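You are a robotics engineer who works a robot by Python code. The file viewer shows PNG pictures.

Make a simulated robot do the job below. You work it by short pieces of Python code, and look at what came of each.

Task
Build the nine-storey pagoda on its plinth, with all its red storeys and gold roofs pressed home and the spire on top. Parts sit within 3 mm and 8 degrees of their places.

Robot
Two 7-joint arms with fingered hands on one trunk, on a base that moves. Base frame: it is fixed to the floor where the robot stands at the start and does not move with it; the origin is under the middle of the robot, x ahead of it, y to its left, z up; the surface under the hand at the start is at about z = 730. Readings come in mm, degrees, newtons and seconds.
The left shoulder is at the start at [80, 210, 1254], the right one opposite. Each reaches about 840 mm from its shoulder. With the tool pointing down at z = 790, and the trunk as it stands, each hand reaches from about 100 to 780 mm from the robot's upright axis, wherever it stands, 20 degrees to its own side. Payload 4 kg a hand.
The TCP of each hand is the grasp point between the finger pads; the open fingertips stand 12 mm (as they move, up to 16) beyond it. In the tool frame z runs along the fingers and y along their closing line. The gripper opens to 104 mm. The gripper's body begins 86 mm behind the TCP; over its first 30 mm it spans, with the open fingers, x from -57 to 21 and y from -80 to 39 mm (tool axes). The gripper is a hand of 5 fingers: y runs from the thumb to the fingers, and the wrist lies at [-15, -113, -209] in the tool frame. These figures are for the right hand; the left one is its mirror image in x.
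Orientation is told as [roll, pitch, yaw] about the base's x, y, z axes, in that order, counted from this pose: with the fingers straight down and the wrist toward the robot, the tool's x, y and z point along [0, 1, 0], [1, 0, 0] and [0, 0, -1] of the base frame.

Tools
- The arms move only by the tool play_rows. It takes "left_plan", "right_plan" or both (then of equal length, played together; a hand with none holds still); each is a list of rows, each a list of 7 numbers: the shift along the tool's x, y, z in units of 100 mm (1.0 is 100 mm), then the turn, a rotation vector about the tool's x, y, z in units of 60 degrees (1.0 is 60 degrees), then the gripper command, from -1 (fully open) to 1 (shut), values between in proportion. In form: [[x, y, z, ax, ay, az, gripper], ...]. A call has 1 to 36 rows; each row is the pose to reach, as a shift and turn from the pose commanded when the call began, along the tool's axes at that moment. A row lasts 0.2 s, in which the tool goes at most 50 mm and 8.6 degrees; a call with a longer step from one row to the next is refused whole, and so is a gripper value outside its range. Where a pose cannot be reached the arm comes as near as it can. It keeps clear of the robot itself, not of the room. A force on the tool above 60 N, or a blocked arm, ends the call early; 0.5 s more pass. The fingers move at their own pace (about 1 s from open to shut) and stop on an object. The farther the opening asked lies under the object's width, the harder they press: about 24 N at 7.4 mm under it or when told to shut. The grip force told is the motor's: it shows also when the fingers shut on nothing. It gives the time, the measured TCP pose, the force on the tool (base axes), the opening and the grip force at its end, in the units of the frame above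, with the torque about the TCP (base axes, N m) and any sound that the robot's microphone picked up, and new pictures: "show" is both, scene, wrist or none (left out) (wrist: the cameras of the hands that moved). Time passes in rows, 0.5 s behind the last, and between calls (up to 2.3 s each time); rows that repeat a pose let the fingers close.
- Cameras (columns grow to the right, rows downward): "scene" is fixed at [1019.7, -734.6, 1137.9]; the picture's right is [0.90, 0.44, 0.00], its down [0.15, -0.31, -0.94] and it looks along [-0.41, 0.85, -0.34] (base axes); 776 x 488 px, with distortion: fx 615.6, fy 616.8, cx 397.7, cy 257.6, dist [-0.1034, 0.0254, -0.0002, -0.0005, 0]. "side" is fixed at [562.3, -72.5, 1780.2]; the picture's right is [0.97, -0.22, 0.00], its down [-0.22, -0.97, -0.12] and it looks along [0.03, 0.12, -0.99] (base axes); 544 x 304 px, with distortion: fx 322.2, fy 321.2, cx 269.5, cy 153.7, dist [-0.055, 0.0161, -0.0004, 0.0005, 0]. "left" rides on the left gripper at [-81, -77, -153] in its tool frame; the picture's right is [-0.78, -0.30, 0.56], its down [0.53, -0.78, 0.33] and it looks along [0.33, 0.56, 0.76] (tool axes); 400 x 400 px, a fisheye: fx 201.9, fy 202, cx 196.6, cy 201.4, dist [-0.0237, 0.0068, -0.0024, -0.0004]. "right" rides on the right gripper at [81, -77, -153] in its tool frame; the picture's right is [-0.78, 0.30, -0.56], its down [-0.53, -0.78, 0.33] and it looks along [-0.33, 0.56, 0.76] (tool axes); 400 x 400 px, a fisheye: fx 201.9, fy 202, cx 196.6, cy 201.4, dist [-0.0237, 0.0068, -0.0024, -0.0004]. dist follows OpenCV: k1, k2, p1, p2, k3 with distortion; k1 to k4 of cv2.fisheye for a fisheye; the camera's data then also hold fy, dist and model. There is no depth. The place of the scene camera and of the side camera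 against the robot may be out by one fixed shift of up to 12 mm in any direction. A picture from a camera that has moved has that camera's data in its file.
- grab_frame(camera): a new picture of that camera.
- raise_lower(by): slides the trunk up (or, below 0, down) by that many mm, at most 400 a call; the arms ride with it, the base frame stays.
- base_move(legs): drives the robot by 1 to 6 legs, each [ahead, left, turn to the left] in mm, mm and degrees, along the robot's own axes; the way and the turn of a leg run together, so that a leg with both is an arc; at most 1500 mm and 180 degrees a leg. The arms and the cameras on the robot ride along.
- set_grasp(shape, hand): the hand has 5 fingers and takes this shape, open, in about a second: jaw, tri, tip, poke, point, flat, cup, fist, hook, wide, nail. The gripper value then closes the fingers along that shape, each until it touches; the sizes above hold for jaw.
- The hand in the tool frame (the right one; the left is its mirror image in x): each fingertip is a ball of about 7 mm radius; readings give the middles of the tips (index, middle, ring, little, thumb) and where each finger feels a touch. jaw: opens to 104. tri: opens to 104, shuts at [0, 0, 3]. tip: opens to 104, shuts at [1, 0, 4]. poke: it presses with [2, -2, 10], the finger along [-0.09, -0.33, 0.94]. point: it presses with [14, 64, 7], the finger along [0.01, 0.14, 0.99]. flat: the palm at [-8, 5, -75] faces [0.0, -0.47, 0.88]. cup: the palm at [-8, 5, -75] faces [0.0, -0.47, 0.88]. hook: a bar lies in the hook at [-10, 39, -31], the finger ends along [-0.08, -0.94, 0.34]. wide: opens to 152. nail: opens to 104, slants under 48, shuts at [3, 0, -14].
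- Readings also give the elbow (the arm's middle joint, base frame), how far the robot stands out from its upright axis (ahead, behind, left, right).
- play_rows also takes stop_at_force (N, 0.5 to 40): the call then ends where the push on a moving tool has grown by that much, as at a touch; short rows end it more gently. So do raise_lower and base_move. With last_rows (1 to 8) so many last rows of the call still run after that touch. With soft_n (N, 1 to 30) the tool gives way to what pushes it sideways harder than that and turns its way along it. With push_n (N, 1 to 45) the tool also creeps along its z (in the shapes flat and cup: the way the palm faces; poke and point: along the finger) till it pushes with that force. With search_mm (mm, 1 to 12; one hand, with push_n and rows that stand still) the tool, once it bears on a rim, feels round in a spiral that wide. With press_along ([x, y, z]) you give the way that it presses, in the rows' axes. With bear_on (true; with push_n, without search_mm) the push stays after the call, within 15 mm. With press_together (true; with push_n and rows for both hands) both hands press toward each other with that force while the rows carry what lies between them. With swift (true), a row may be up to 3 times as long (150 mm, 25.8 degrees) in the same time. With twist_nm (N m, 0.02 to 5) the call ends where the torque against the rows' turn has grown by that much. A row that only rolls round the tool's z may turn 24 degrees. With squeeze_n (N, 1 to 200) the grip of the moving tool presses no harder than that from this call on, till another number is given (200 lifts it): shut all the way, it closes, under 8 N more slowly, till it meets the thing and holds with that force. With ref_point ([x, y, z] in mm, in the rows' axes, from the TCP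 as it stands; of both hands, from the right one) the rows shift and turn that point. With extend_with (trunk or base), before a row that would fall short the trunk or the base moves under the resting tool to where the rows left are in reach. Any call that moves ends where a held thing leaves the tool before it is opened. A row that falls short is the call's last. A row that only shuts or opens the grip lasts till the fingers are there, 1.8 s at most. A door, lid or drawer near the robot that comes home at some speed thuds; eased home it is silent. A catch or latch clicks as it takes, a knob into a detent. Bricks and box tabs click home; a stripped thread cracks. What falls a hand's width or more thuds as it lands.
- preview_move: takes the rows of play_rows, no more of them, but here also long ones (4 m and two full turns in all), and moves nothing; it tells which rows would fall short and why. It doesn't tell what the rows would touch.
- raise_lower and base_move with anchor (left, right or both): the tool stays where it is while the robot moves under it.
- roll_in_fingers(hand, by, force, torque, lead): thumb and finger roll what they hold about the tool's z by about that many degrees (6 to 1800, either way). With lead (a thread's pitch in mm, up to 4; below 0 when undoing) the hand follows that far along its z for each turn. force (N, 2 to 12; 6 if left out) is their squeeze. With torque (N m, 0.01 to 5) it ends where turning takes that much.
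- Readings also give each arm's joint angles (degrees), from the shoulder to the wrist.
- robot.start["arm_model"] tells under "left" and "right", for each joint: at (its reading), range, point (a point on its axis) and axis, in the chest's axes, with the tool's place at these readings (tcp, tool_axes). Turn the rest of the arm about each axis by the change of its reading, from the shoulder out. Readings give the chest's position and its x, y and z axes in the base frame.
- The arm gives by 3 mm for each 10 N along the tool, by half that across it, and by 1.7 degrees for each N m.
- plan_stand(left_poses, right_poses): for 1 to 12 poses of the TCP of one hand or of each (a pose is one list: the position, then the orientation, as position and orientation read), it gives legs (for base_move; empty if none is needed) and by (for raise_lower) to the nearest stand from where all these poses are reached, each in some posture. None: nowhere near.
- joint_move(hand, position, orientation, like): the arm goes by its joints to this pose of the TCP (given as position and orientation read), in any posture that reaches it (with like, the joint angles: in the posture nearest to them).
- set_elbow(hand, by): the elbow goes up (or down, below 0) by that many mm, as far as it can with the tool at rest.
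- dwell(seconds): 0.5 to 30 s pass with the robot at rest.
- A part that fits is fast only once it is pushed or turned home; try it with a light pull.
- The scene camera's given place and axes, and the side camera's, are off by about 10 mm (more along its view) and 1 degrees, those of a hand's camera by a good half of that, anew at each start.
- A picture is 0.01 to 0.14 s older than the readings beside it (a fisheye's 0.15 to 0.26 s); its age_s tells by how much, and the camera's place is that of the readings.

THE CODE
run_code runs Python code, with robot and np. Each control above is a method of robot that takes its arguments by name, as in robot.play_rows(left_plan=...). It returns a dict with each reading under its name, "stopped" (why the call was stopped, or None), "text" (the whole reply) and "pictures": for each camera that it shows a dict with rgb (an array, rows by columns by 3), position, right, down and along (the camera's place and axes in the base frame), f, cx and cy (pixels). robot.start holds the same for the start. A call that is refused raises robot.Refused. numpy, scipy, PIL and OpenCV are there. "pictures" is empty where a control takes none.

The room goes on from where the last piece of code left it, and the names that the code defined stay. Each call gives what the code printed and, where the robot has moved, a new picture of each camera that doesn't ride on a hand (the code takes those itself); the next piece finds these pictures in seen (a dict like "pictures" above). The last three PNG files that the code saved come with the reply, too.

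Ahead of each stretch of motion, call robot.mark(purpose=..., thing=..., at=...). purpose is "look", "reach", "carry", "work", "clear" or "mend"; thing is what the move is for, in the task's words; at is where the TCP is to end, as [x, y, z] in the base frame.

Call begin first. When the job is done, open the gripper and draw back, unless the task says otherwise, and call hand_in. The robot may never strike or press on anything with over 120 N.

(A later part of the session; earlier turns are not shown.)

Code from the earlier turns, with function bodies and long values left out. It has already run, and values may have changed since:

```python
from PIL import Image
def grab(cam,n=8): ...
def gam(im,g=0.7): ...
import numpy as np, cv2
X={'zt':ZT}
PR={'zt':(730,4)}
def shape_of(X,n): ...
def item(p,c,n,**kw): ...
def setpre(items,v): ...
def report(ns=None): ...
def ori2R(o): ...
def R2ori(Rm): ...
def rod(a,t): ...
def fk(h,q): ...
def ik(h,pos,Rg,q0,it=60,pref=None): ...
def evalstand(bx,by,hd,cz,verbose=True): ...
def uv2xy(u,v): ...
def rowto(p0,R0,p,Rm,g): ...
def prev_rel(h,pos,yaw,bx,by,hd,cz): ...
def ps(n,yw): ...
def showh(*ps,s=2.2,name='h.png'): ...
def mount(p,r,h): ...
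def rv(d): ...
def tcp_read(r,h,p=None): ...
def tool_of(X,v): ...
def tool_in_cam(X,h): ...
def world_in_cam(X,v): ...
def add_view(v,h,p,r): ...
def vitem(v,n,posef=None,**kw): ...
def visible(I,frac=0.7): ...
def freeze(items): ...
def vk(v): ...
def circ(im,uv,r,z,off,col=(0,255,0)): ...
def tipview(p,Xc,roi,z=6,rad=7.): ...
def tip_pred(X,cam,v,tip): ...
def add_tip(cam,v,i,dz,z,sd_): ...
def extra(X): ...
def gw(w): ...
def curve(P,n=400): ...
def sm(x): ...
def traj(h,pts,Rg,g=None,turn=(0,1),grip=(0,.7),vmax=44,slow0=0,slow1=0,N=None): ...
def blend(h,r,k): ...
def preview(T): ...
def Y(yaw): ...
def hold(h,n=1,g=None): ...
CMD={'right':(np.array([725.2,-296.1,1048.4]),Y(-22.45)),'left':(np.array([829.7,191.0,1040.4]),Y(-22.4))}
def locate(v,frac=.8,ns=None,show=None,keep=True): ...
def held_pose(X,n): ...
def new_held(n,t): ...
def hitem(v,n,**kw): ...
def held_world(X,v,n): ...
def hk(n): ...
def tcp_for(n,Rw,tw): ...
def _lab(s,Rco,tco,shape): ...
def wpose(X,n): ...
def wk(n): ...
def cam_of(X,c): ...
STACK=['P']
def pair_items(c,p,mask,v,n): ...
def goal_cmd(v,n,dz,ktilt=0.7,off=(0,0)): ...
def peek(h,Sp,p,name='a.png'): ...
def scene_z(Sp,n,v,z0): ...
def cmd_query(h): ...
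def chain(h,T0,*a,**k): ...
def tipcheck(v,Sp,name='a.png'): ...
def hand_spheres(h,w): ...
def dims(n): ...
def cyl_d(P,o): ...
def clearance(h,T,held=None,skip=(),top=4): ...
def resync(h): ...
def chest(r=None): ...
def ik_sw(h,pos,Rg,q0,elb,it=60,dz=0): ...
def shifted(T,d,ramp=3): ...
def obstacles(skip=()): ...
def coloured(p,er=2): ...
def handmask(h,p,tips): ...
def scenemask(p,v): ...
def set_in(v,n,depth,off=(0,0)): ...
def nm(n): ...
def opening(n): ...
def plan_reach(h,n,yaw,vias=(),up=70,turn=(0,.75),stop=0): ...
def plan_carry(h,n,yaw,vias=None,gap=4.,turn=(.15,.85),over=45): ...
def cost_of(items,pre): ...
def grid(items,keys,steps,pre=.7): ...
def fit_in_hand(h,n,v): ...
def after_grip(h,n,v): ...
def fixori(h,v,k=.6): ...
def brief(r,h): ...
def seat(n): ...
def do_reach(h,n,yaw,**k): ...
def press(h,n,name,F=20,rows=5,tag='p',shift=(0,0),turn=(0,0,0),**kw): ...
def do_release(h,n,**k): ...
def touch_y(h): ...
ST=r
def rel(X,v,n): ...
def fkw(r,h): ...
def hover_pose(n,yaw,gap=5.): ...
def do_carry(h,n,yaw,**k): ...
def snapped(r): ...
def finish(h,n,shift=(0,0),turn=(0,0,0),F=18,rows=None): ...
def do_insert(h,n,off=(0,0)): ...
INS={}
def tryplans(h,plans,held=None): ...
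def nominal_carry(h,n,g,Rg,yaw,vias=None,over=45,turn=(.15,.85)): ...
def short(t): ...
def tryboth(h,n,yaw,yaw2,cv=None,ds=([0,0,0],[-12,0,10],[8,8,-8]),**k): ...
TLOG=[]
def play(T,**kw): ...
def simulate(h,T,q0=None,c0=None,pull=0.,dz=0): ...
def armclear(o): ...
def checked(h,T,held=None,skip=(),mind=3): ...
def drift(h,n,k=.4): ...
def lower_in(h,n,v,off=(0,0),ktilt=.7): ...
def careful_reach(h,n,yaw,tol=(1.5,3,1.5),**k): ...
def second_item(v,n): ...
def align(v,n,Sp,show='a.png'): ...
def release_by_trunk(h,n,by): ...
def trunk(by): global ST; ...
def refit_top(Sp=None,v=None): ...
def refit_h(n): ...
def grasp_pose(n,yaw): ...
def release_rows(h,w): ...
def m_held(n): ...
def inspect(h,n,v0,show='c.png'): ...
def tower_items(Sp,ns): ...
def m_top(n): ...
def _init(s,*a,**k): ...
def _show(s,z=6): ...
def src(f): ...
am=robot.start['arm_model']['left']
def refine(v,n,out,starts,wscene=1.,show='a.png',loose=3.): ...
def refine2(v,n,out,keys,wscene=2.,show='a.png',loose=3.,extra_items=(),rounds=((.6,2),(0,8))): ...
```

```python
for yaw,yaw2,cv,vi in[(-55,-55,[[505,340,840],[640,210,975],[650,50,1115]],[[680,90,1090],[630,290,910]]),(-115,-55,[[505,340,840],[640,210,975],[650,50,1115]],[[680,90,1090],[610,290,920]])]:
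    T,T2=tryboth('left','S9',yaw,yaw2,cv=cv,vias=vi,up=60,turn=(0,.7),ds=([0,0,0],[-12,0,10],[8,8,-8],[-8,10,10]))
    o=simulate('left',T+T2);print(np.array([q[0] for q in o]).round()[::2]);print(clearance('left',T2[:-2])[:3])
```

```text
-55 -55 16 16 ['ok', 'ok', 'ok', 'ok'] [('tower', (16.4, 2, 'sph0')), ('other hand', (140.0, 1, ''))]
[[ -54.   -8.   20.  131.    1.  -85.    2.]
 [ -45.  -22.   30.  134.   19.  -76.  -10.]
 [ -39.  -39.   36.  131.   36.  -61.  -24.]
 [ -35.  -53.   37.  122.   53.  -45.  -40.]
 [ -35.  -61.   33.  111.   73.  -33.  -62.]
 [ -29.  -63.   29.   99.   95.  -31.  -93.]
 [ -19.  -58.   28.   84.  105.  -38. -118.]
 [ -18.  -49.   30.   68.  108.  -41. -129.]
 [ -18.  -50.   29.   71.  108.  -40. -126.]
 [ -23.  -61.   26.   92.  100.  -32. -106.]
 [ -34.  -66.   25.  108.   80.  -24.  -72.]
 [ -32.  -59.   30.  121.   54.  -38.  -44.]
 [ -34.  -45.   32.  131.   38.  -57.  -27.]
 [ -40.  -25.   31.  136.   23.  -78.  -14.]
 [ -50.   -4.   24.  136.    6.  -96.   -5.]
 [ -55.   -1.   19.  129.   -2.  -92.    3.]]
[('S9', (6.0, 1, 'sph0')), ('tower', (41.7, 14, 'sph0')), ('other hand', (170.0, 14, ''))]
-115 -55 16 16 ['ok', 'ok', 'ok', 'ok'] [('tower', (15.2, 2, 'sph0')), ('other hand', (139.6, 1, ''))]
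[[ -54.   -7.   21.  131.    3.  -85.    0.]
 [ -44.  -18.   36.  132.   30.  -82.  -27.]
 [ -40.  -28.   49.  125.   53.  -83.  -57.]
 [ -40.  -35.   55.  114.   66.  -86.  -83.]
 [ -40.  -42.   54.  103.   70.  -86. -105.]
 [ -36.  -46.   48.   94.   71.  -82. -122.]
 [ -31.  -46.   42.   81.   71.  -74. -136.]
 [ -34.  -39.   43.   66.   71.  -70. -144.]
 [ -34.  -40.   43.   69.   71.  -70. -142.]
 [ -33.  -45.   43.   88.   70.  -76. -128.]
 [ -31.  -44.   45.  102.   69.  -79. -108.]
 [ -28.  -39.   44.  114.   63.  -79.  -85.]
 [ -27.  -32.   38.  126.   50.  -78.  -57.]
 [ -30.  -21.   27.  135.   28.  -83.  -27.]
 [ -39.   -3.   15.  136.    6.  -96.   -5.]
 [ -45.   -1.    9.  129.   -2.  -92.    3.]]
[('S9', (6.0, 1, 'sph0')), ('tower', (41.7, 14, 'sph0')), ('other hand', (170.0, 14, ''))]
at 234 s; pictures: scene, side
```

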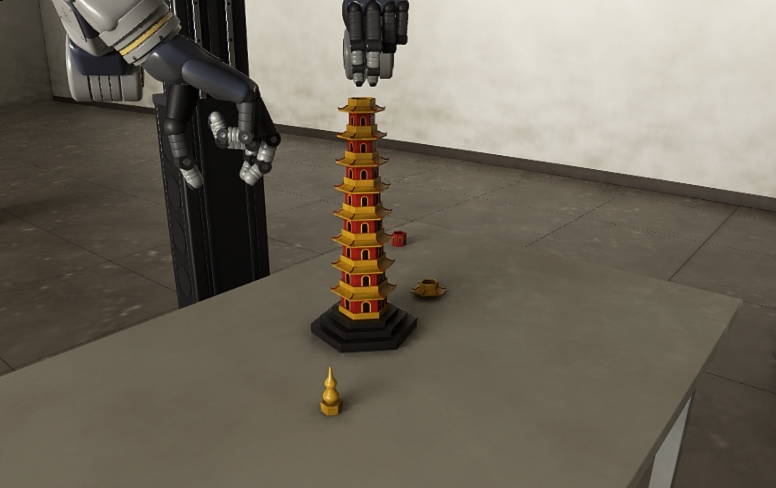

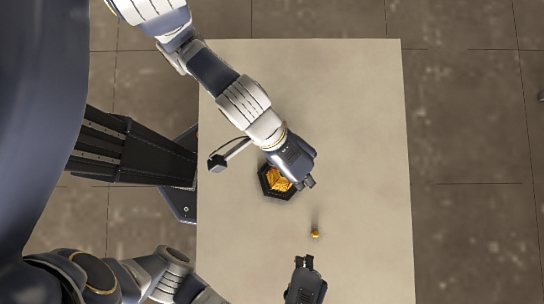

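```python
try:
    careful_reach('left','S9',-55,tol=(1.2,3.,1.3),vias=[[680,90,1090],[630,290,910]],up=60,turn=(0,.7))
except AssertionError as e:
    import traceback;traceback.print_exc()
print(ST['left_fingertips'],ST['left_touch'])
```

```text
16 rows: every row is in reach [('S9', (8.5, 16, 'sph2')), ('tower', (16.4, 2, 'sph0')), ('other hand', (140.0, 1, '')), ('R9', (168.3, 16, 'sph5'))]
  arm to tower 188 end joints [ -18.  -47.   30.   65.  109.  -41. -130.]
left t 237.5 pos [494.3, 341.9, 753.1] ori [-0.1, -0.2, -55.0] F [-0.1, -0.6, 0.0] w 47.7 gf 0.0   
   elbow [ 276.  354. 1196.] q [  -9.  -43.   35.   65.   96.  -49. -128.] chest 1405.3
aS9 ['S9', 'R9'] delta [ 0.95 -0.23 -0.27 -0.07  0.14  0.01] tcp [495.24 342.09 752.79] [  0.02  -0.21 -54.93]
 part in the open hand [ 0.42 -2.41 22.56 -0.03 -0.03  0.1 ] error [ 0.42 -1.21 -1.14]
left t 239.2 pos [494.2, 342.0, 753.3] ori [-0.1, -0.2, -55.0] F [0.0, -0.5, -0.2] w 23.0 gf 16.1   
   elbow [ 275.  355. 1200.] q [  -9.  -43.   35.   66.   96.  -48. -128.] chest 1405.3 left_touch: [[-8.0, 10.2, 3.6], [5.4, 10.7, 3.9], -, -, [-2.0, -16.5, 2.2]]
gS9 ['R9'] delta [ 0.62  0.43 -0.34 -0.03 -0.05 -0.12] tcp [495.27 341.44 753.05] [ -0.16  -0.16 -54.8 ]
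 expected [ 0.81 -3.1  22.82] in hand [ 0.2  -4.66 22.93 -0.21 -0.68 -3.29]
Traceback (most recent call last):
  File "code126", line 2, in <module>
    careful_reach('left','S9',-55,tol=(1.2,3.,1.3),vias=[[680,90,1090],[630,290,910]],up=60,turn=(0,.7))
    ~~~~~~~~~~~~~^^^^^^^^^^^^^^^^^^^^^^^^^^^^^^^^^^^^^^^^^^^^^^^^^^^^^^^^^^^^^^^^^^^^^^^^^^^^^^^^^^^^^^^
  File "code82", line 18, in careful_reach
    assert r[h+'_gripper_force']>18 and r[h+'_grip_width']>2*X[n+'.a']-14
           ^^^^^^^^^^^^^^^^^^^^^^^^^^^^^^^^^^^^^^^^^^^^^^^^^^^^^^^^^^^^^^
AssertionError
[[-8.4, 14.7, 3.6], [9.3, 14.7, 4.2], [25.0, -6.2, -55.7], [36.5, -7.7, -63.2], [-0.2, -20.9, 2.5]] [[-8.0, 10.2, 3.6], [5.4, 10.7, 3.9], None, None, [-2.0, -16.5, 2.2]]
at 239 s; pictures: scene, side, b.png
```

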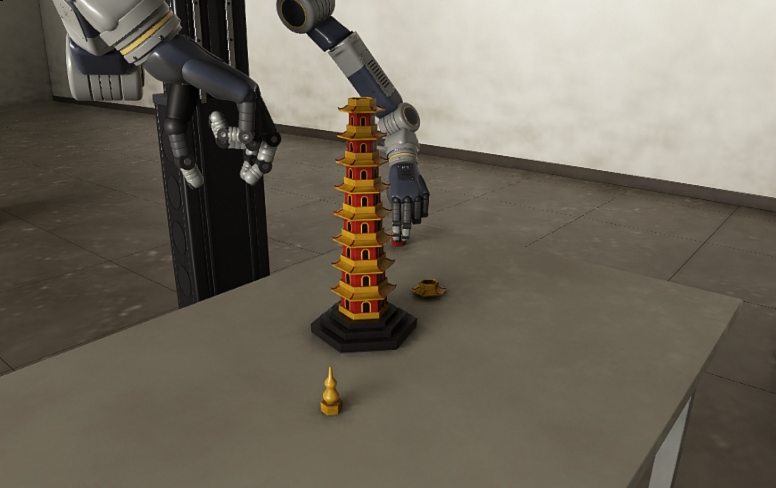

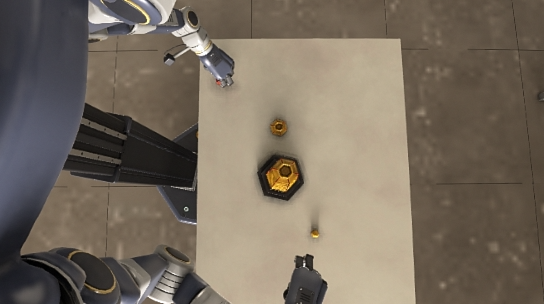

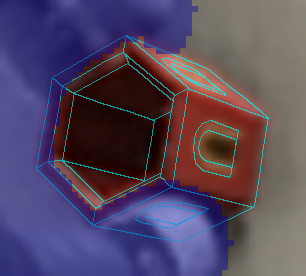

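```python
out=do_carry('left','S9',-55,vias=[[505,340,840],[640,210,975],[650,50,1115]],gap=4.5)
print(ST['left_touch'],ST['left_gripper_force'],ST['left_fingertips'])
```

```text
16 rows: every row is in reach [('tower', (4.2, 16, 'part')), ('other hand', (141.0, 16, '')), ('R9', (182.1, 5, 'part')), ('plinth', (231.2, 7, 'part'))]
  arm to tower 176 end joints [-33.  -1.  -6. 127.  -6. -90.   7.]
  on the way [('tower', (30.4, 14, 'part')), ('other hand', (161.4, 14, ''))]
left t 243.2 pos [618.2, -24.9, 1086.2] ori [0.4, 0.4, -51.9] F [-1.1, 0.6, 0.0] w 18.1 gf 24.2   
   elbow [ 448.  277. 1105.] q [-31.  -2.  -9. 128.  -7. -90.   8.] chest 1405.1 left_touch: [[-8.8, 11.0, 3.5], [6.3, 9.4, 5.3], -, -, [0.1, -13.5, 1.4]]
hS9 ['R9'] delta [ 0.21 -0.11 -0.25  0.03  0.08 -0.02] tcp [ 618.8   -24.63 1085.9 ] [  0.45   0.42 -51.8 ]
  pre 1.2 [-2.14 -3.16 22.95] [ 1.15 -0.17 -3.17]
  pre 0.6 [-2.1  -3.3  22.93] [ 0.86 -0.17 -3.7 ]
  pre 0 [-2.26 -3.33 22.83] [ 0.65  0.06 -3.34]
 held [-1.61 -2.51 22.   -0.07  0.05 -6.66] sd [0.23 0.33 0.37 0.62 0.81 0.65] 
 tcp [ 618.84  -25.42 1086.29] [  0.44   0.48 -51.82] cmd [ 619.7   -24.15 1088.52] [  0.31   0.42 -51.85] top [ 618.29  -20.85 1041.47    4.86] rim,home [21.4 11.6]
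[[-8.8, 11.0, 3.5], [6.3, 9.4, 5.3], None, None, [0.1, -13.5, 1.4]] 24.2 [[-8.7, 15.3, 2.5], [8.8, 13.4, 2.9], [25.0, -3.7, -65.8], [36.4, -6.5, -69.8], [1.0, -18.4, 1.9]]
at 243 s; pictures: scene, side, a.png
```

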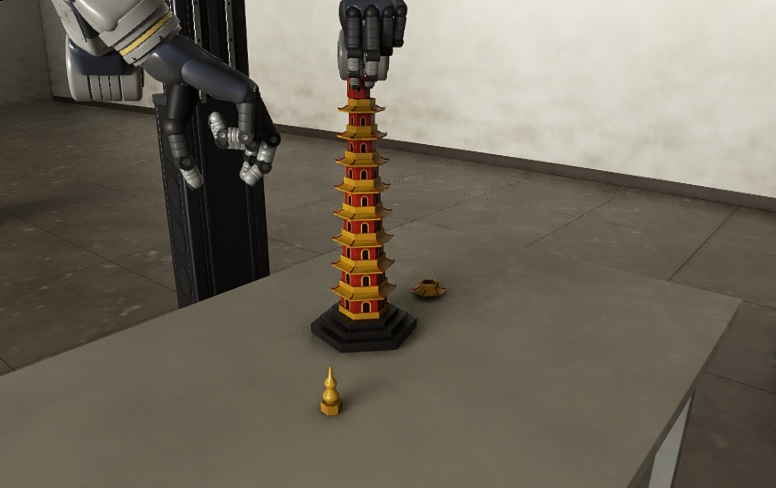

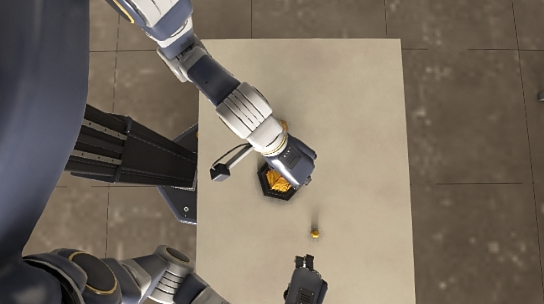

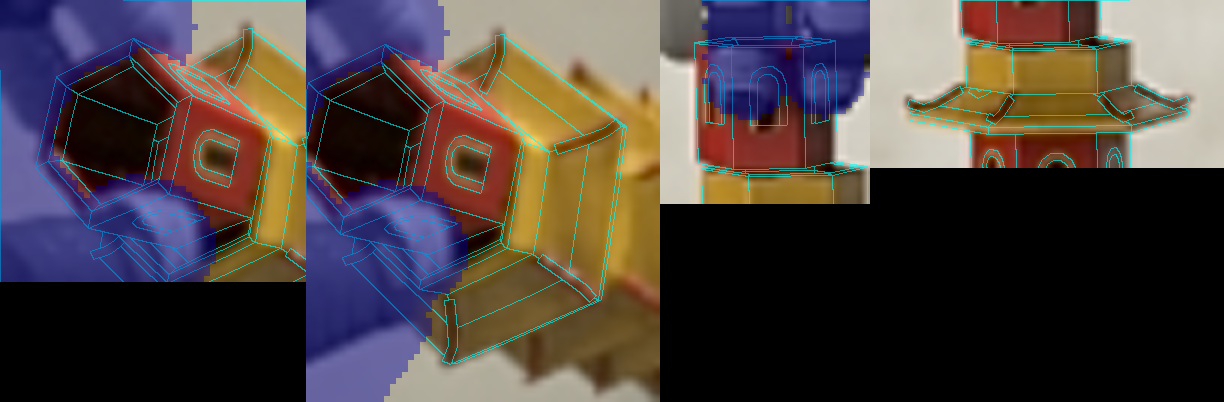

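```python
Sp=grab('scene',6)
Image.fromarray(np.clip(Sp['f32'],0,255).astype(np.uint8)).crop((325,62,400,128)).resize((900,792),Image.BICUBIC).save('b.png')
lm,A,B=out;B=pair_items('scene',Sp,scenemask(Sp,'hS9'),'hS9','S9')
refine2('hS9','S9',(lm,A,B),['S9.h','S9.w0','S9.w1','S9.w','R8.de','R8.ze'],wscene=1.5,loose=1.5)
print(tool_of(X,'hS9')[0],CMD['left'][0],ST['left_position'],touch_y('left'),[X[k] for k in wk('R8')])
```

```text
[0.2  0.57 0.24 0.15] [-2.38 -3.24 23.11] [ 1.34  0.29 -3.73] {'S9.h': -3.71, 'S9.w0': -0.16, 'S9.w1': -1.11, 'S9.w': -1.52, 'R8.de': -0.73, 'R8.ze': 0.9} [-1.56 -2.57 22.09  0.16  0.76 -6.94]
[0.33 0.64 0.33 0.23] [-2.31 -3.37 22.97] [ 1.71  0.43 -3.93] {'S9.h': -3.74, 'S9.w0': -0.11, 'S9.w1': -1.23, 'S9.w': -1.53, 'R8.de': -0.79, 'R8.ze': 1.09} [-1.46 -2.49 22.29  0.25  1.13 -7.21]
[ 618.65  -25.54 1086.58] [ 619.7   -24.15 1088.52] [618.2, -24.9, 1086.2] -1.6500000000000004 [618.3013448931669, -20.850113472441784, 1041.327840987046, 4.885282509458465]
at 243 s; pictures: b.png, a.png
```

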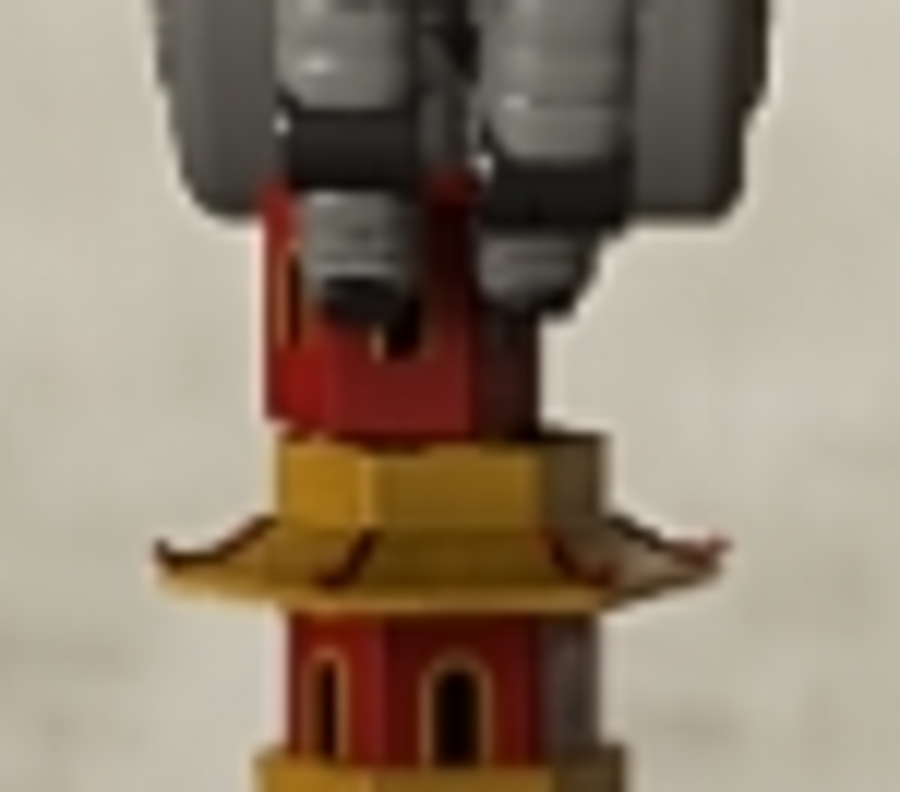

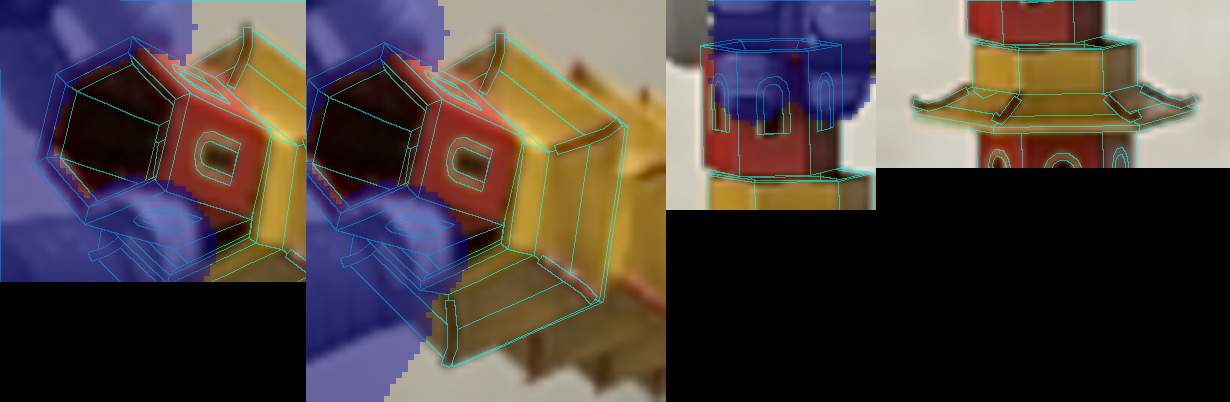

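```python
h,n='left','S9';rim,home=seat(n);pa,Ra=goal_cmd('hS9',n,rim,ktilt=.6,off=(-.9,-.4))
robot.mark(purpose='carry',thing=nm(n),at=(pa-[0,0,6]).round(1).tolist())
r=play({h:[(pa+[0,0,z],Ra,1.) for z in(2.5,0,-3,-6,-6)]},stop_at_force=5)
INS[n]=inspect(h,n,'hS9')
```

```text
left t 244.6 pos [618.6, -20.6, 1080.0] ori [-0.4, -0.4, -48.2] F [0.2, 0.2, 0.6] w 17.5 gf 23.9   
   elbow [ 443.  289. 1108.] q [-31.  -5.  -9. 128.  -9. -87.  12.] chest 1405.1 left_touch: [[-7.7, 12.5, 4.2], [6.1, 9.7, 6.8], -, -, [-2.0, -13.9, 1.5]]
sS9102 ['R9'] delta [ 0.22  0.17 -0.13 -0.04  0.06  0.02] tcp [ 619.28  -20.48 1079.89] [ -0.28  -0.39 -48.15]
  pre 1.2 [-0.4   0.48 17.03] [ 0.62  0.59 -0.28]
  pre 0.6 [-0.38  0.31 16.18] [ 0.57  0.9  -0.52]
  pre 0 [-0.31  0.03 15.88] [ 0.23  1.14 -0.63]
 held [-1.81 -1.96 22.91 -0.4   1.18 -7.77] sd [0.25 0.28 0.37 0.72 0.57 0.67] 
 tcp [ 620.42  -20.96 1080.14] [ -0.37  -0.27 -48.06] cmd [ 620.93  -20.34 1081.15] [ -0.28  -0.37 -48.01] top [ 618.04  -20.92 1041.35    4.79] rim,home [21.4 11.6]
  depth 5.5 off [-0.31  0.03] turn [ 0.23  1.14 -0.63]
at 245 s; pictures: scene, side, c.png
```

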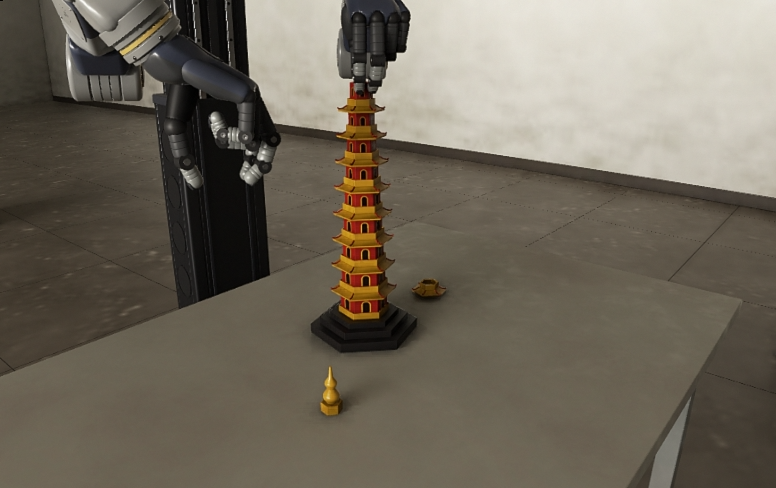

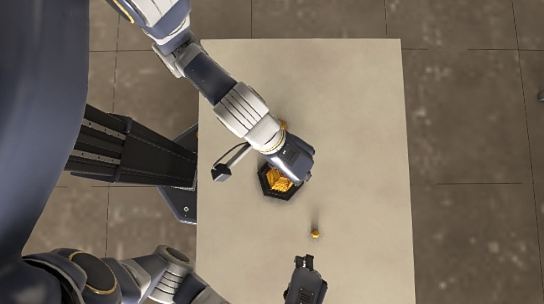

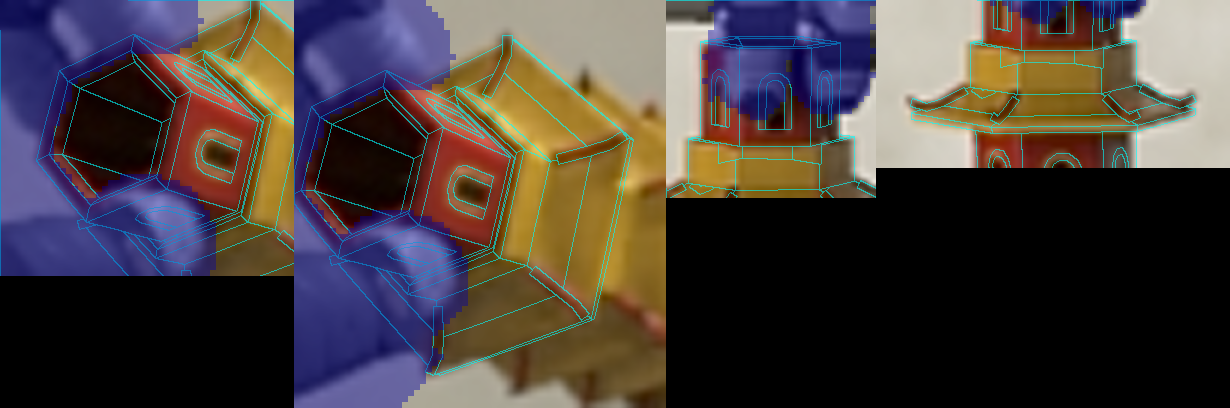

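```python
out=finish('left','S9')
```

```text
left t 246.0 pos [621.0, -22.0, 1074.9] ori [-0.7, -1.2, -48.1] F [0.8, -0.3, 17.4] w 17.9 gf 24.1 | HEARD snap 
   elbow [ 439.  294. 1108.] q [-31.  -6.  -9. 127.  -9. -84.  12.] chest 1403.5 left_touch: [[-10.4, 12.8, 4.1], [5.9, 8.8, 5.9], -, -, [-0.7, -12.7, 1.8]]
  S9 sits at [ 617.85  -21.05 1052.62    4.73] above the one below: 11.27
  home would be 11.60
  snap True height over home -0.33
at 246 s; pictures: scene, side, a.png, b.png
```

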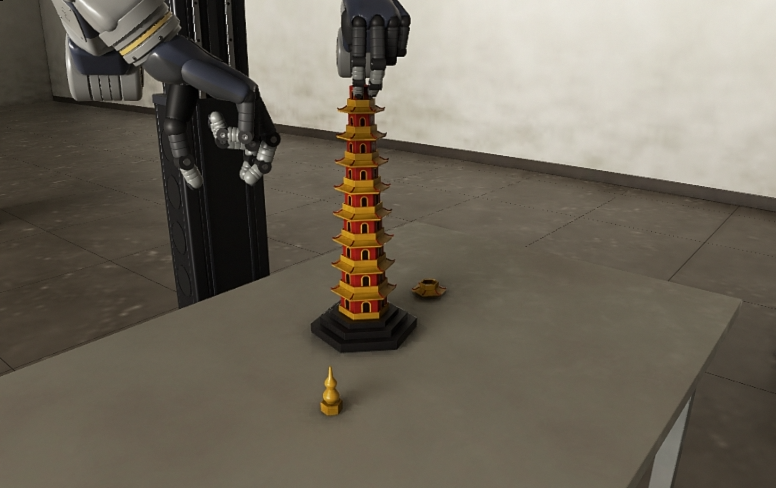

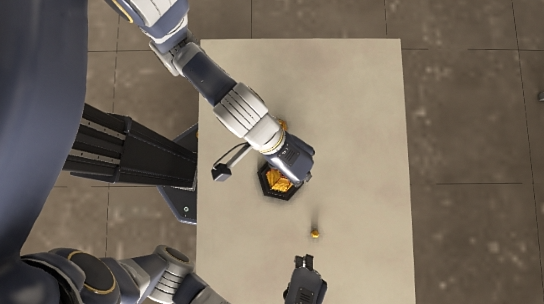

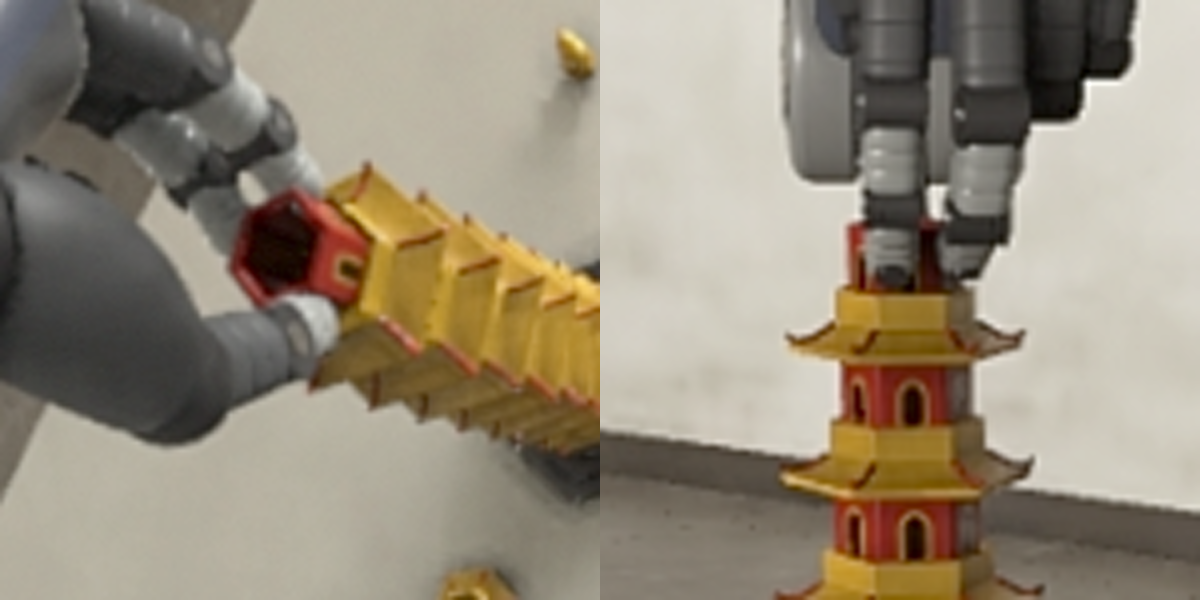

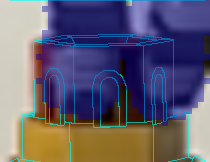

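```python
do_release('left','S9')
ims=[refit_top(),refit_h('S9')]
print(STACK[-1],[round(X[k],2) for k in wk('S9')],seat('R9'))
for yaw,yaw2 in[(-58,-55)]:
    T,T2=tryboth('left','R9',yaw,yaw2,cv=[[652,144,850],[672,115,1020],[650,45,1135]],vias=[[662,70,1110],[675,135,980]],up=60,turn=(0,.7),ds=([0,0,0],[-12,0,10],[8,8,-8],[-8,10,10]))
    o=simulate('left',T+T2);print(np.array([q[0] for q in o]).round()[::2]);print(clearance('left',T)[:3],clearance('left',T2[:-2])[:3])
```

```text
unload by 6.7
5 every row is in reach 
 released; heard None None [619.7, -20.8, 1101.9] elbow [455.6, 273.0, 1105.5]
  S9 sits at [ 618.09  -20.9  1053.31    4.72] above the one below: 11.96
[(0.316, [618.11, -20.95, 1053.42, 4.77]), (0.323, [618.11, -20.93, 1053.3, 4.77]), (0.315, [618.1, -20.93, 1053.43, 4.75])]
S9 height 25.898479145181803 [618.12, -20.94, 1053.3, 4.74]
S9 [618.12, -20.94, 1053.3, 4.74] (np.float64(25.898479145181803), np.float64(22.398479145181803))
-58 -55 13 13 ['ok', 'ok', 'ok', 'ok'] [('tower', (14.7, 1, 'sph0')), ('plinth', (43.9, 13, 'sph3'))]
[[ -28.   -3.   -7.  132.   -6.  -92.    7.]
 [ -18.  -14.    6.  134.   11.  -85.  -13.]
 [ -13.  -24.   15.  126.   25.  -71.  -32.]
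 [ -13.  -28.   18.  113.   34.  -58.  -46.]
 [ -15.  -28.   17.   97.   41.  -45.  -58.]
 [ -18.  -23.   18.   79.   51.  -35.  -71.]
 [ -19.  -21.   19.   71.   56.  -31.  -78.]
 [ -17.  -26.   18.   87.   46.  -39.  -64.]
 [ -14.  -29.   16.  106.   36.  -51.  -50.]
 [ -13.  -26.   15.  121.   28.  -66.  -37.]
 [ -16.  -15.   11.  133.   19.  -84.  -24.]
 [ -24.    1.    1.  136.    6. -101.   -7.]
 [ -31.    3.   -5.  131.   -2.  -97.    3.]]
[('R9', (4.6, 13, 'sph2')), ('tower', (14.7, 1, 'sph0')), ('plinth', (43.9, 13, 'sph3'))] [('R9', (10.5, 1, 'sph0')), ('tower', (16.2, 1, 'sph5')), ('plinth', (63.4, 1, 'sph3'))]
at 248 s; pictures: scene, side
```

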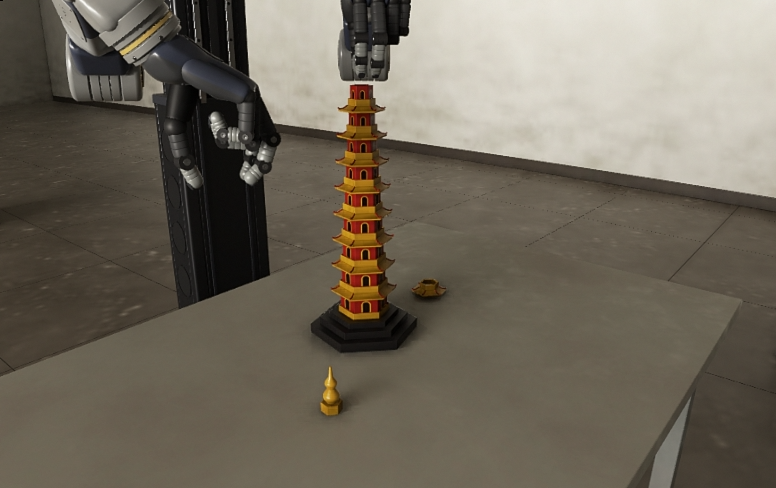

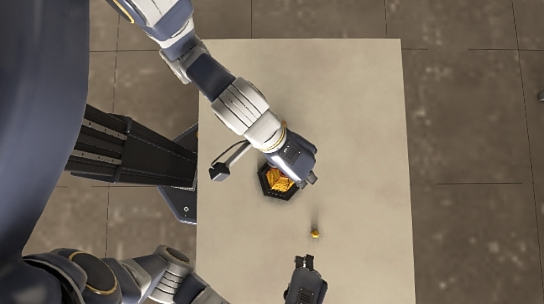

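```python
try:
    careful_reach('left','R9',-58,tol=(1.3,3.,1.3),vias=[[662,70,1115],[675,135,980]],up=60,turn=(0,.7))
except AssertionError as e:
    import traceback;traceback.print_exc()
print(ST['left_fingertips'],ST.get('left_touch'))
```

```text
13 rows: every row is in reach [('R9', (4.6, 13, 'sph2')), ('tower', (15.5, 1, 'sph0')), ('plinth', (43.9, 13, 'sph3')), ('other hand', (150.2, 1, ''))]
  arm to tower 164 end joints [-18. -21.  19.  71.  56. -32. -78.]
left t 251.5 pos [651.8, 144.6, 751.3] ori [0.2, 0.0, -58.2] F [0.3, -0.9, -0.1] w 45.6 gf 0.2   
   elbow [ 370.  330. 1131.] q [-20. -21.  20.  71.  58. -31. -78.] chest 1404.6
aR9 ['R9'] delta [ 0.82 -0.29  0.3  -0.06  0.02 -0.14] tcp [652.85 145.4  749.93] [  0.21  -0.05 -58.02]
 part in the open hand [-3.35  0.08 19.73 -0.01  0.01 -1.01] error [-3.35  1.28 -3.37]
left t 253.6 pos [648.3, 141.2, 755.3] ori [0.2, 0.0, -59.2] F [0.5, 0.8, 1.0] w 19.6 gf 16.5   
   elbow [ 367.  333. 1131.] q [-20. -21.  19.  72.  56. -31. -77.] chest 1404.6 left_touch: [[-6.0, 11.7, 3.9], [9.7, 12.9, 3.3], -, -, [0.7, -14.2, 4.3]]
gR9 ['P', 'T'] delta [-0.39  0.45  0.27 -0.09  0.07  0.03] tcp [648.59 140.38 754.41] [  0.24  -0.08 -59.2 ]
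 expected [ 2.65 -2.23 24.2 ] in hand [ 2.46 -0.64 23.98 -0.83 -0.36  4.24]
Traceback (most recent call last):
  File "code132", line 2, in <module>
    careful_reach('left','R9',-58,tol=(1.3,3.,1.3),vias=[[662,70,1115],[675,135,980]],up=60,turn=(0,.7))
    ~~~~~~~~~~~~~^^^^^^^^^^^^^^^^^^^^^^^^^^^^^^^^^^^^^^^^^^^^^^^^^^^^^^^^^^^^^^^^^^^^^^^^^^^^^^^^^^^^^^^
  File "code82", line 18, in careful_reach
    assert r[h+'_gripper_force']>18 and r[h+'_grip_width']>2*X[n+'.a']-14
           ^^^^^^^^^^^^^^^^^^^^^^^^^^^^^^^^^^^^^^^^^^^^^^^^^^^^^^^^^^^^^^
AssertionError
[[-8.5, 14.7, 4.8], [8.5, 15.4, 3.6], [25.0, -7.0, -62.3], [36.3, -7.7, -68.1], [-0.8, -20.2, 2.3]] [[-6.0, 11.7, 3.9], [9.7, 12.9, 3.3], None, None, [0.7, -14.2, 4.3]]
at 254 s; pictures: scene, side, b.png
```

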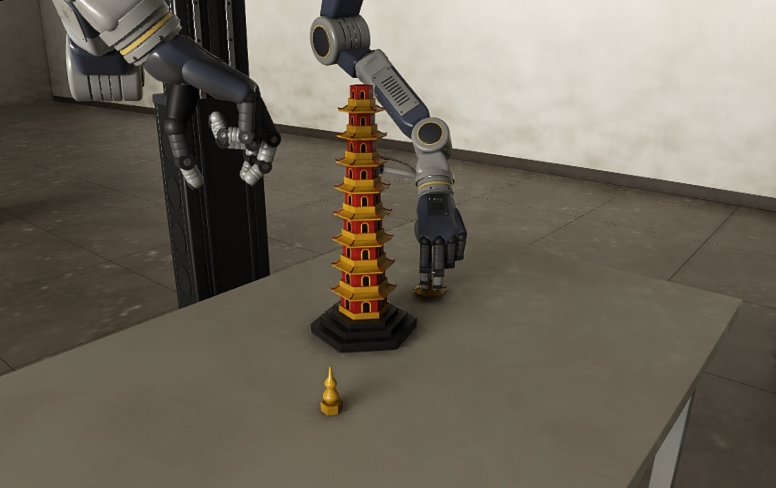

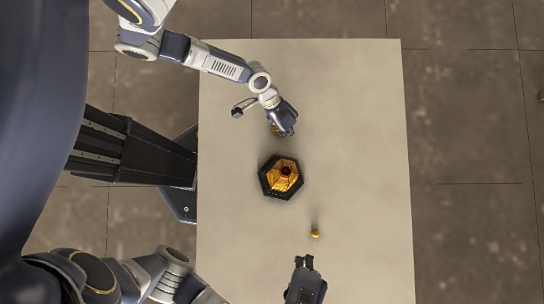

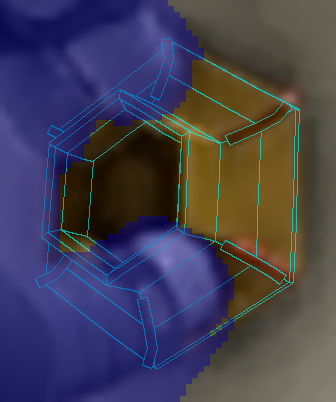

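```python
print({n:np.round([X[k] for k in hk(n)],1).tolist() for n in STACK+['R9'] if n[0]=='R'})
p=grab('left',4);Sp=grab('scene',5)
a=Image.fromarray(gam(p['f32']) if False else np.clip(p['f32']*1.5,0,255).astype(np.uint8)).crop((150,185,250,285)).resize((700,700),Image.BICUBIC)
b=Image.fromarray(np.clip(Sp['f32']*2,0,255).astype(np.uint8)).crop((400,255,460,315)).resize((700,700),Image.BICUBIC)
Image.fromarray(np.hstack([np.array(a),np.array(b)])).save('a.png')
for T,q0,r in TLOG:
    for h in T:
        if r[h+'_gripper_force']>10 and T[h][-1][0][2]<765 : print(h,round(r['time']),r[h+'_position'][2],r[h+'_grip_width'],r[h+'_gripper_force'],r.get(h+'_touch'))
```

```text
{'R1': [1.3, -0.8, 20.7, -0.5, -0.1, -0.4], 'R2': [0.7, -2.0, 21.4, 0.9, 0.1, 0.9], 'R3': [-0.9, -2.7, 21.5, -1.3, 1.5, 2.9], 'R4': [-2.9, -0.2, 23.5, -0.8, 1.6, 0.3], 'R5': [-0.5, -1.7, 21.1, -0.8, -0.3, 0.3], 'R6': [0.8, -6.6, 21.4, -0.1, 1.7, -0.4], 'R7': [1.2, -1.7, 23.3, -0.0, 0.7, 0.2], 'R8': [-0.6, -3.0, 21.6, -0.8, 3.1, -0.2], 'R9': [2.5, -0.6, 24.0, -0.8, -0.4, 4.2]}
left 137 752.1 38.1 23.7 [[-8.7, 21.0, 3.5], [8.4, 22.7, 5.2], None, None, [-0.3, -23.4, 3.1]]
left 151 755.5 31.3 24.1 [[-8.5, 17.5, 4.0], [9.0, 16.7, 3.6], None, None, [-0.4, -20.4, 3.3]]
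left 166 752.3 27.7 23.9 [[-8.9, 14.5, 4.7], [7.9, 13.9, 4.7], None, None, [0.8, -26.7, 3.5]]
right 180 754.5 26.6 23.4 [[8.7, 16.1, 3.2], [-8.9, 15.4, 4.1], None, None, [0.5, -18.0, 2.8]]
left 194 753.2 27.6 24.0 [[-8.8, 16.1, 3.9], [9.3, 17.1, 3.3], None, None, [0.0, -18.6, 1.7]]
left 210 755.1 22.2 16.8 [[-9.3, 13.6, 4.2], [5.5, 15.0, 4.5], None, None, [0.8, -15.1, 3.4]]
left 225 752.7 25.5 23.8 [[-9.5, 13.9, 3.1], [7.2, 14.0, 7.0], None, None, [0.3, -19.0, 3.9]]
left 239 753.3 23.0 16.1 [[-8.0, 10.2, 3.6], [5.4, 10.7, 3.9], None, None, [-2.0, -16.5, 2.2]]
left 254 755.3 19.6 16.5 [[-6.0, 11.7, 3.9], [9.7, 12.9, 3.3], None, None, [0.7, -14.2, 4.3]]
at 254 s; pictures: a.png
```

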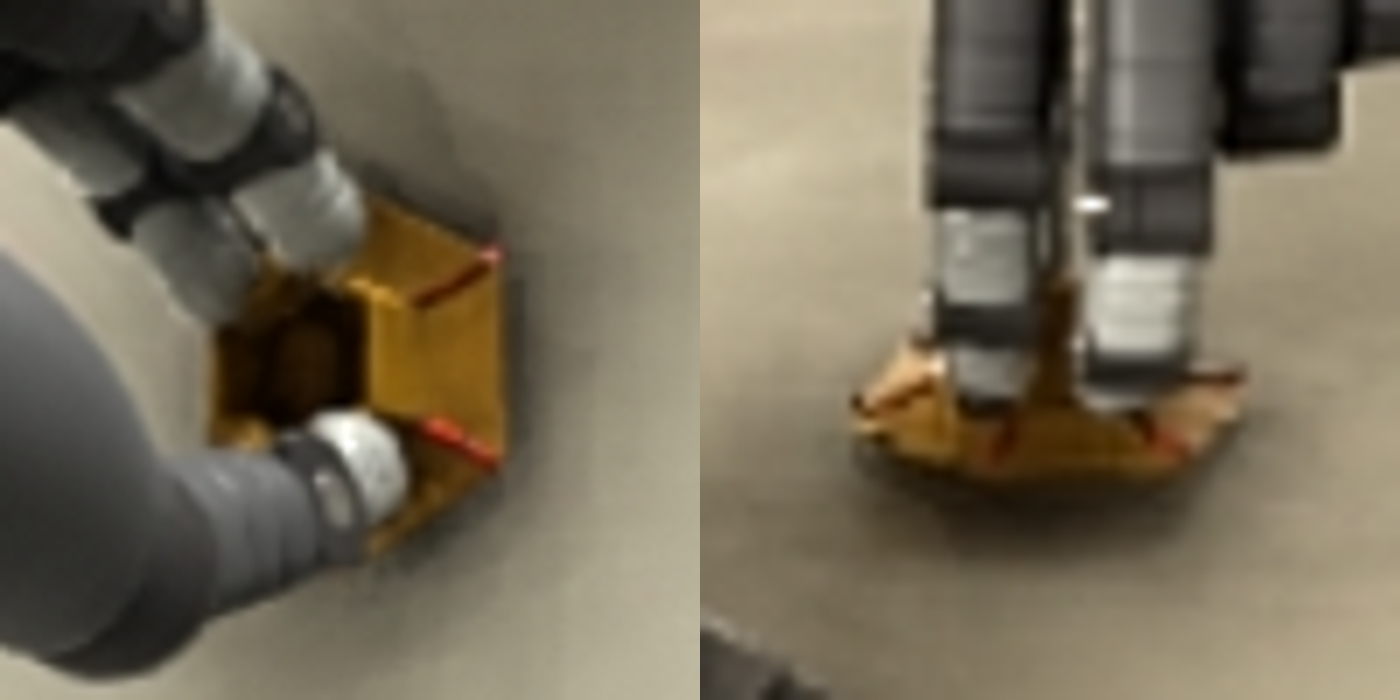

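```python
out=do_carry('left','R9',-55,vias=[[650,142,850],[672,115,1020],[650,45,1135]],gap=5.5)
print(ST['left_touch'],ST['left_gripper_force'],ST['left_fingertips'])
Sp=grab('scene',6)
Image.fromarray(np.clip(Sp['f32'],0,255).astype(np.uint8)).crop((325,50,400,116)).resize((900,792),Image.BICUBIC).save('b.png')
```

```text
13 rows: every row is in reach [('tower', (5.3, 13, 'part')), ('plinth', (50.8, 1, 'sph3')), ('other hand', (147.1, 13, '')), ('T', (301.6, 1, 'sph5'))]
  arm to tower 164 end joints [-34.   1.  -2. 130.   1. -95.  -1.]
  on the way [('tower', (29.0, 10, 'part')), ('plinth', (50.8, 1, 'sph3'))]
left t 255.1 pos [654.4, 134.4, 895.2] ori [0.2, 0.0, -59.2] F [0.3, -0.2, -0.4] w 0.2 gf 0.1   | STOP stopped in row 6 (left hand): the held thing left the tool; the comman
   elbow [ 332.  348. 1153.] q [-15. -30.  17. 105.  37. -50. -52.] chest 1404.6
hR9 ['P', 'T'] delta [-2.1   0.92  2.71  0.27 -0.28  0.11] tcp [653.5  132.03 891.7 ] [ -0.11   0.26 -59.3 ]
Traceback (most recent call last):
  File "code134", line 1, in <module>
    out=do_carry('left','R9',-55,vias=[[650,142,850],[672,115,1020],[650,45,1135]],gap=5.5)
  File "code70", line 7, in do_carry
    return align('h'+n,n,Sp)
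AttributeError: 'Block' object has no attribute 'sig'
at 255 s; pictures: scene, side
```

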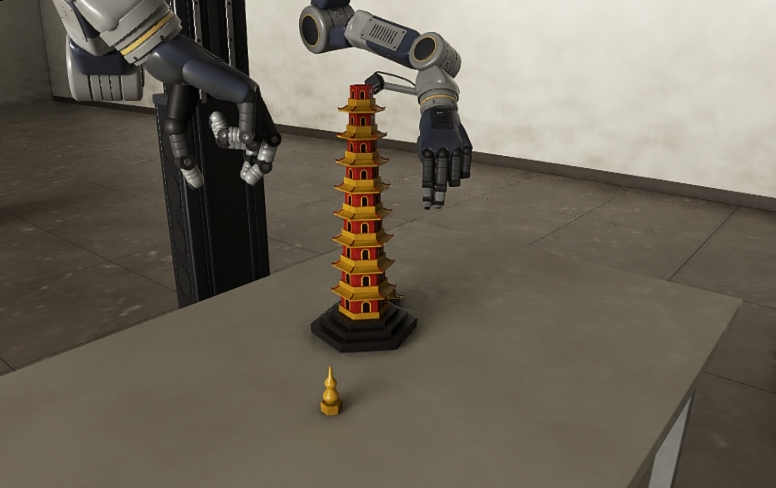

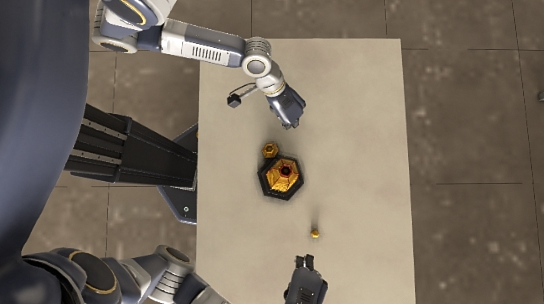

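```python
print(ST['text'][:1200])
p=grab('left',5);Sp=grab('scene',6);Sd=grab('side',6);pr_=grab('right',4)
f8=lambda a,k=1:np.clip(a*k,0,255).astype(np.uint8)
Image.fromarray(f8(p['f32'],1.2)).resize((1000,1000),Image.BICUBIC).save('a.png')
a=Image.fromarray(f8(Sp['f32'],1.8)).crop((350,260,430,340)).resize((720,720),Image.BICUBIC)
b=Image.fromarray(f8(Sd['f32'])).crop((245,130,315,200)).resize((720,720),Image.BICUBIC)
Image.fromarray(np.hstack([np.array(a),np.array(b)])).save('b.png')
Image.fromarray(f8(pr_['f32'],1.2)).resize((1000,1000),Image.BICUBIC).save('c.png')
```

```text
time: 255.1
left_position: [654.4, 134.4, 895.2]
left_orientation: [0.2, 0.0, -59.2]
left_wrist_force: [0.3, -0.2, -0.4]
left_torque: [-0.04, -0.01, 0.0]
left_grip_width: 0.2
left_gripper_force: 0.1
left_shape: tri
left_fingertips: [[-9.2, 9.0, 4.0], [9.4, 5.6, 4.4], [25.4, -7.0, -56.0], [36.6, -7.9, -61.3], [-0.5, -8.8, 3.1]]
left_joint angles: [-15.1, -29.6, 16.6, 105.2, 37.3, -49.7, -51.8]
left_elbow: [332.3, 347.8, 1153.3]
right_position: [591.9, -261.7, 1006.7]
right_orientation: [0.3, -0.3, 55.1]
right_wrist_force: [0.5, -0.1, 0.6]
right_torque: [-0.03, 0.0, -0.03]
right_grip_width: 39.2
right_gripper_force: 0.0
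right_shape: tri
right_fingertips: [[8.5, 27.1, 3.9], [-9.4, 27.2, 3.5], [-24.9, -5.9, -55.4], [-36.0, -8.1, -61.8], [-0.2, -28.5, 3.6]]
right_joint angles: [33.2, 12.5, -13.1, 95.1, 42.2, -108.1, -84.7]
right_elbow: [328.6, -175.6, 1110.8]
left joints allow a turn about the tool's z of: [90.0, -40.0]
trunk travel left (down, up): [-780.0, 60.0]
robot x, y, heading: [312.1, 89.3, -22.5]
stands out: [458.0, 270.0, 307.0, 385.0]
chest position: [313.3, 87.0, 1404.6]
chest axes: [[0.9242, -0.3819, -0.0013], [0.3819, 0.9242, -0.0002], [0.0013, -0.0003, 1.0]]
stopped in ro
at 255 s; pictures: a.png, b.png, c.png
```

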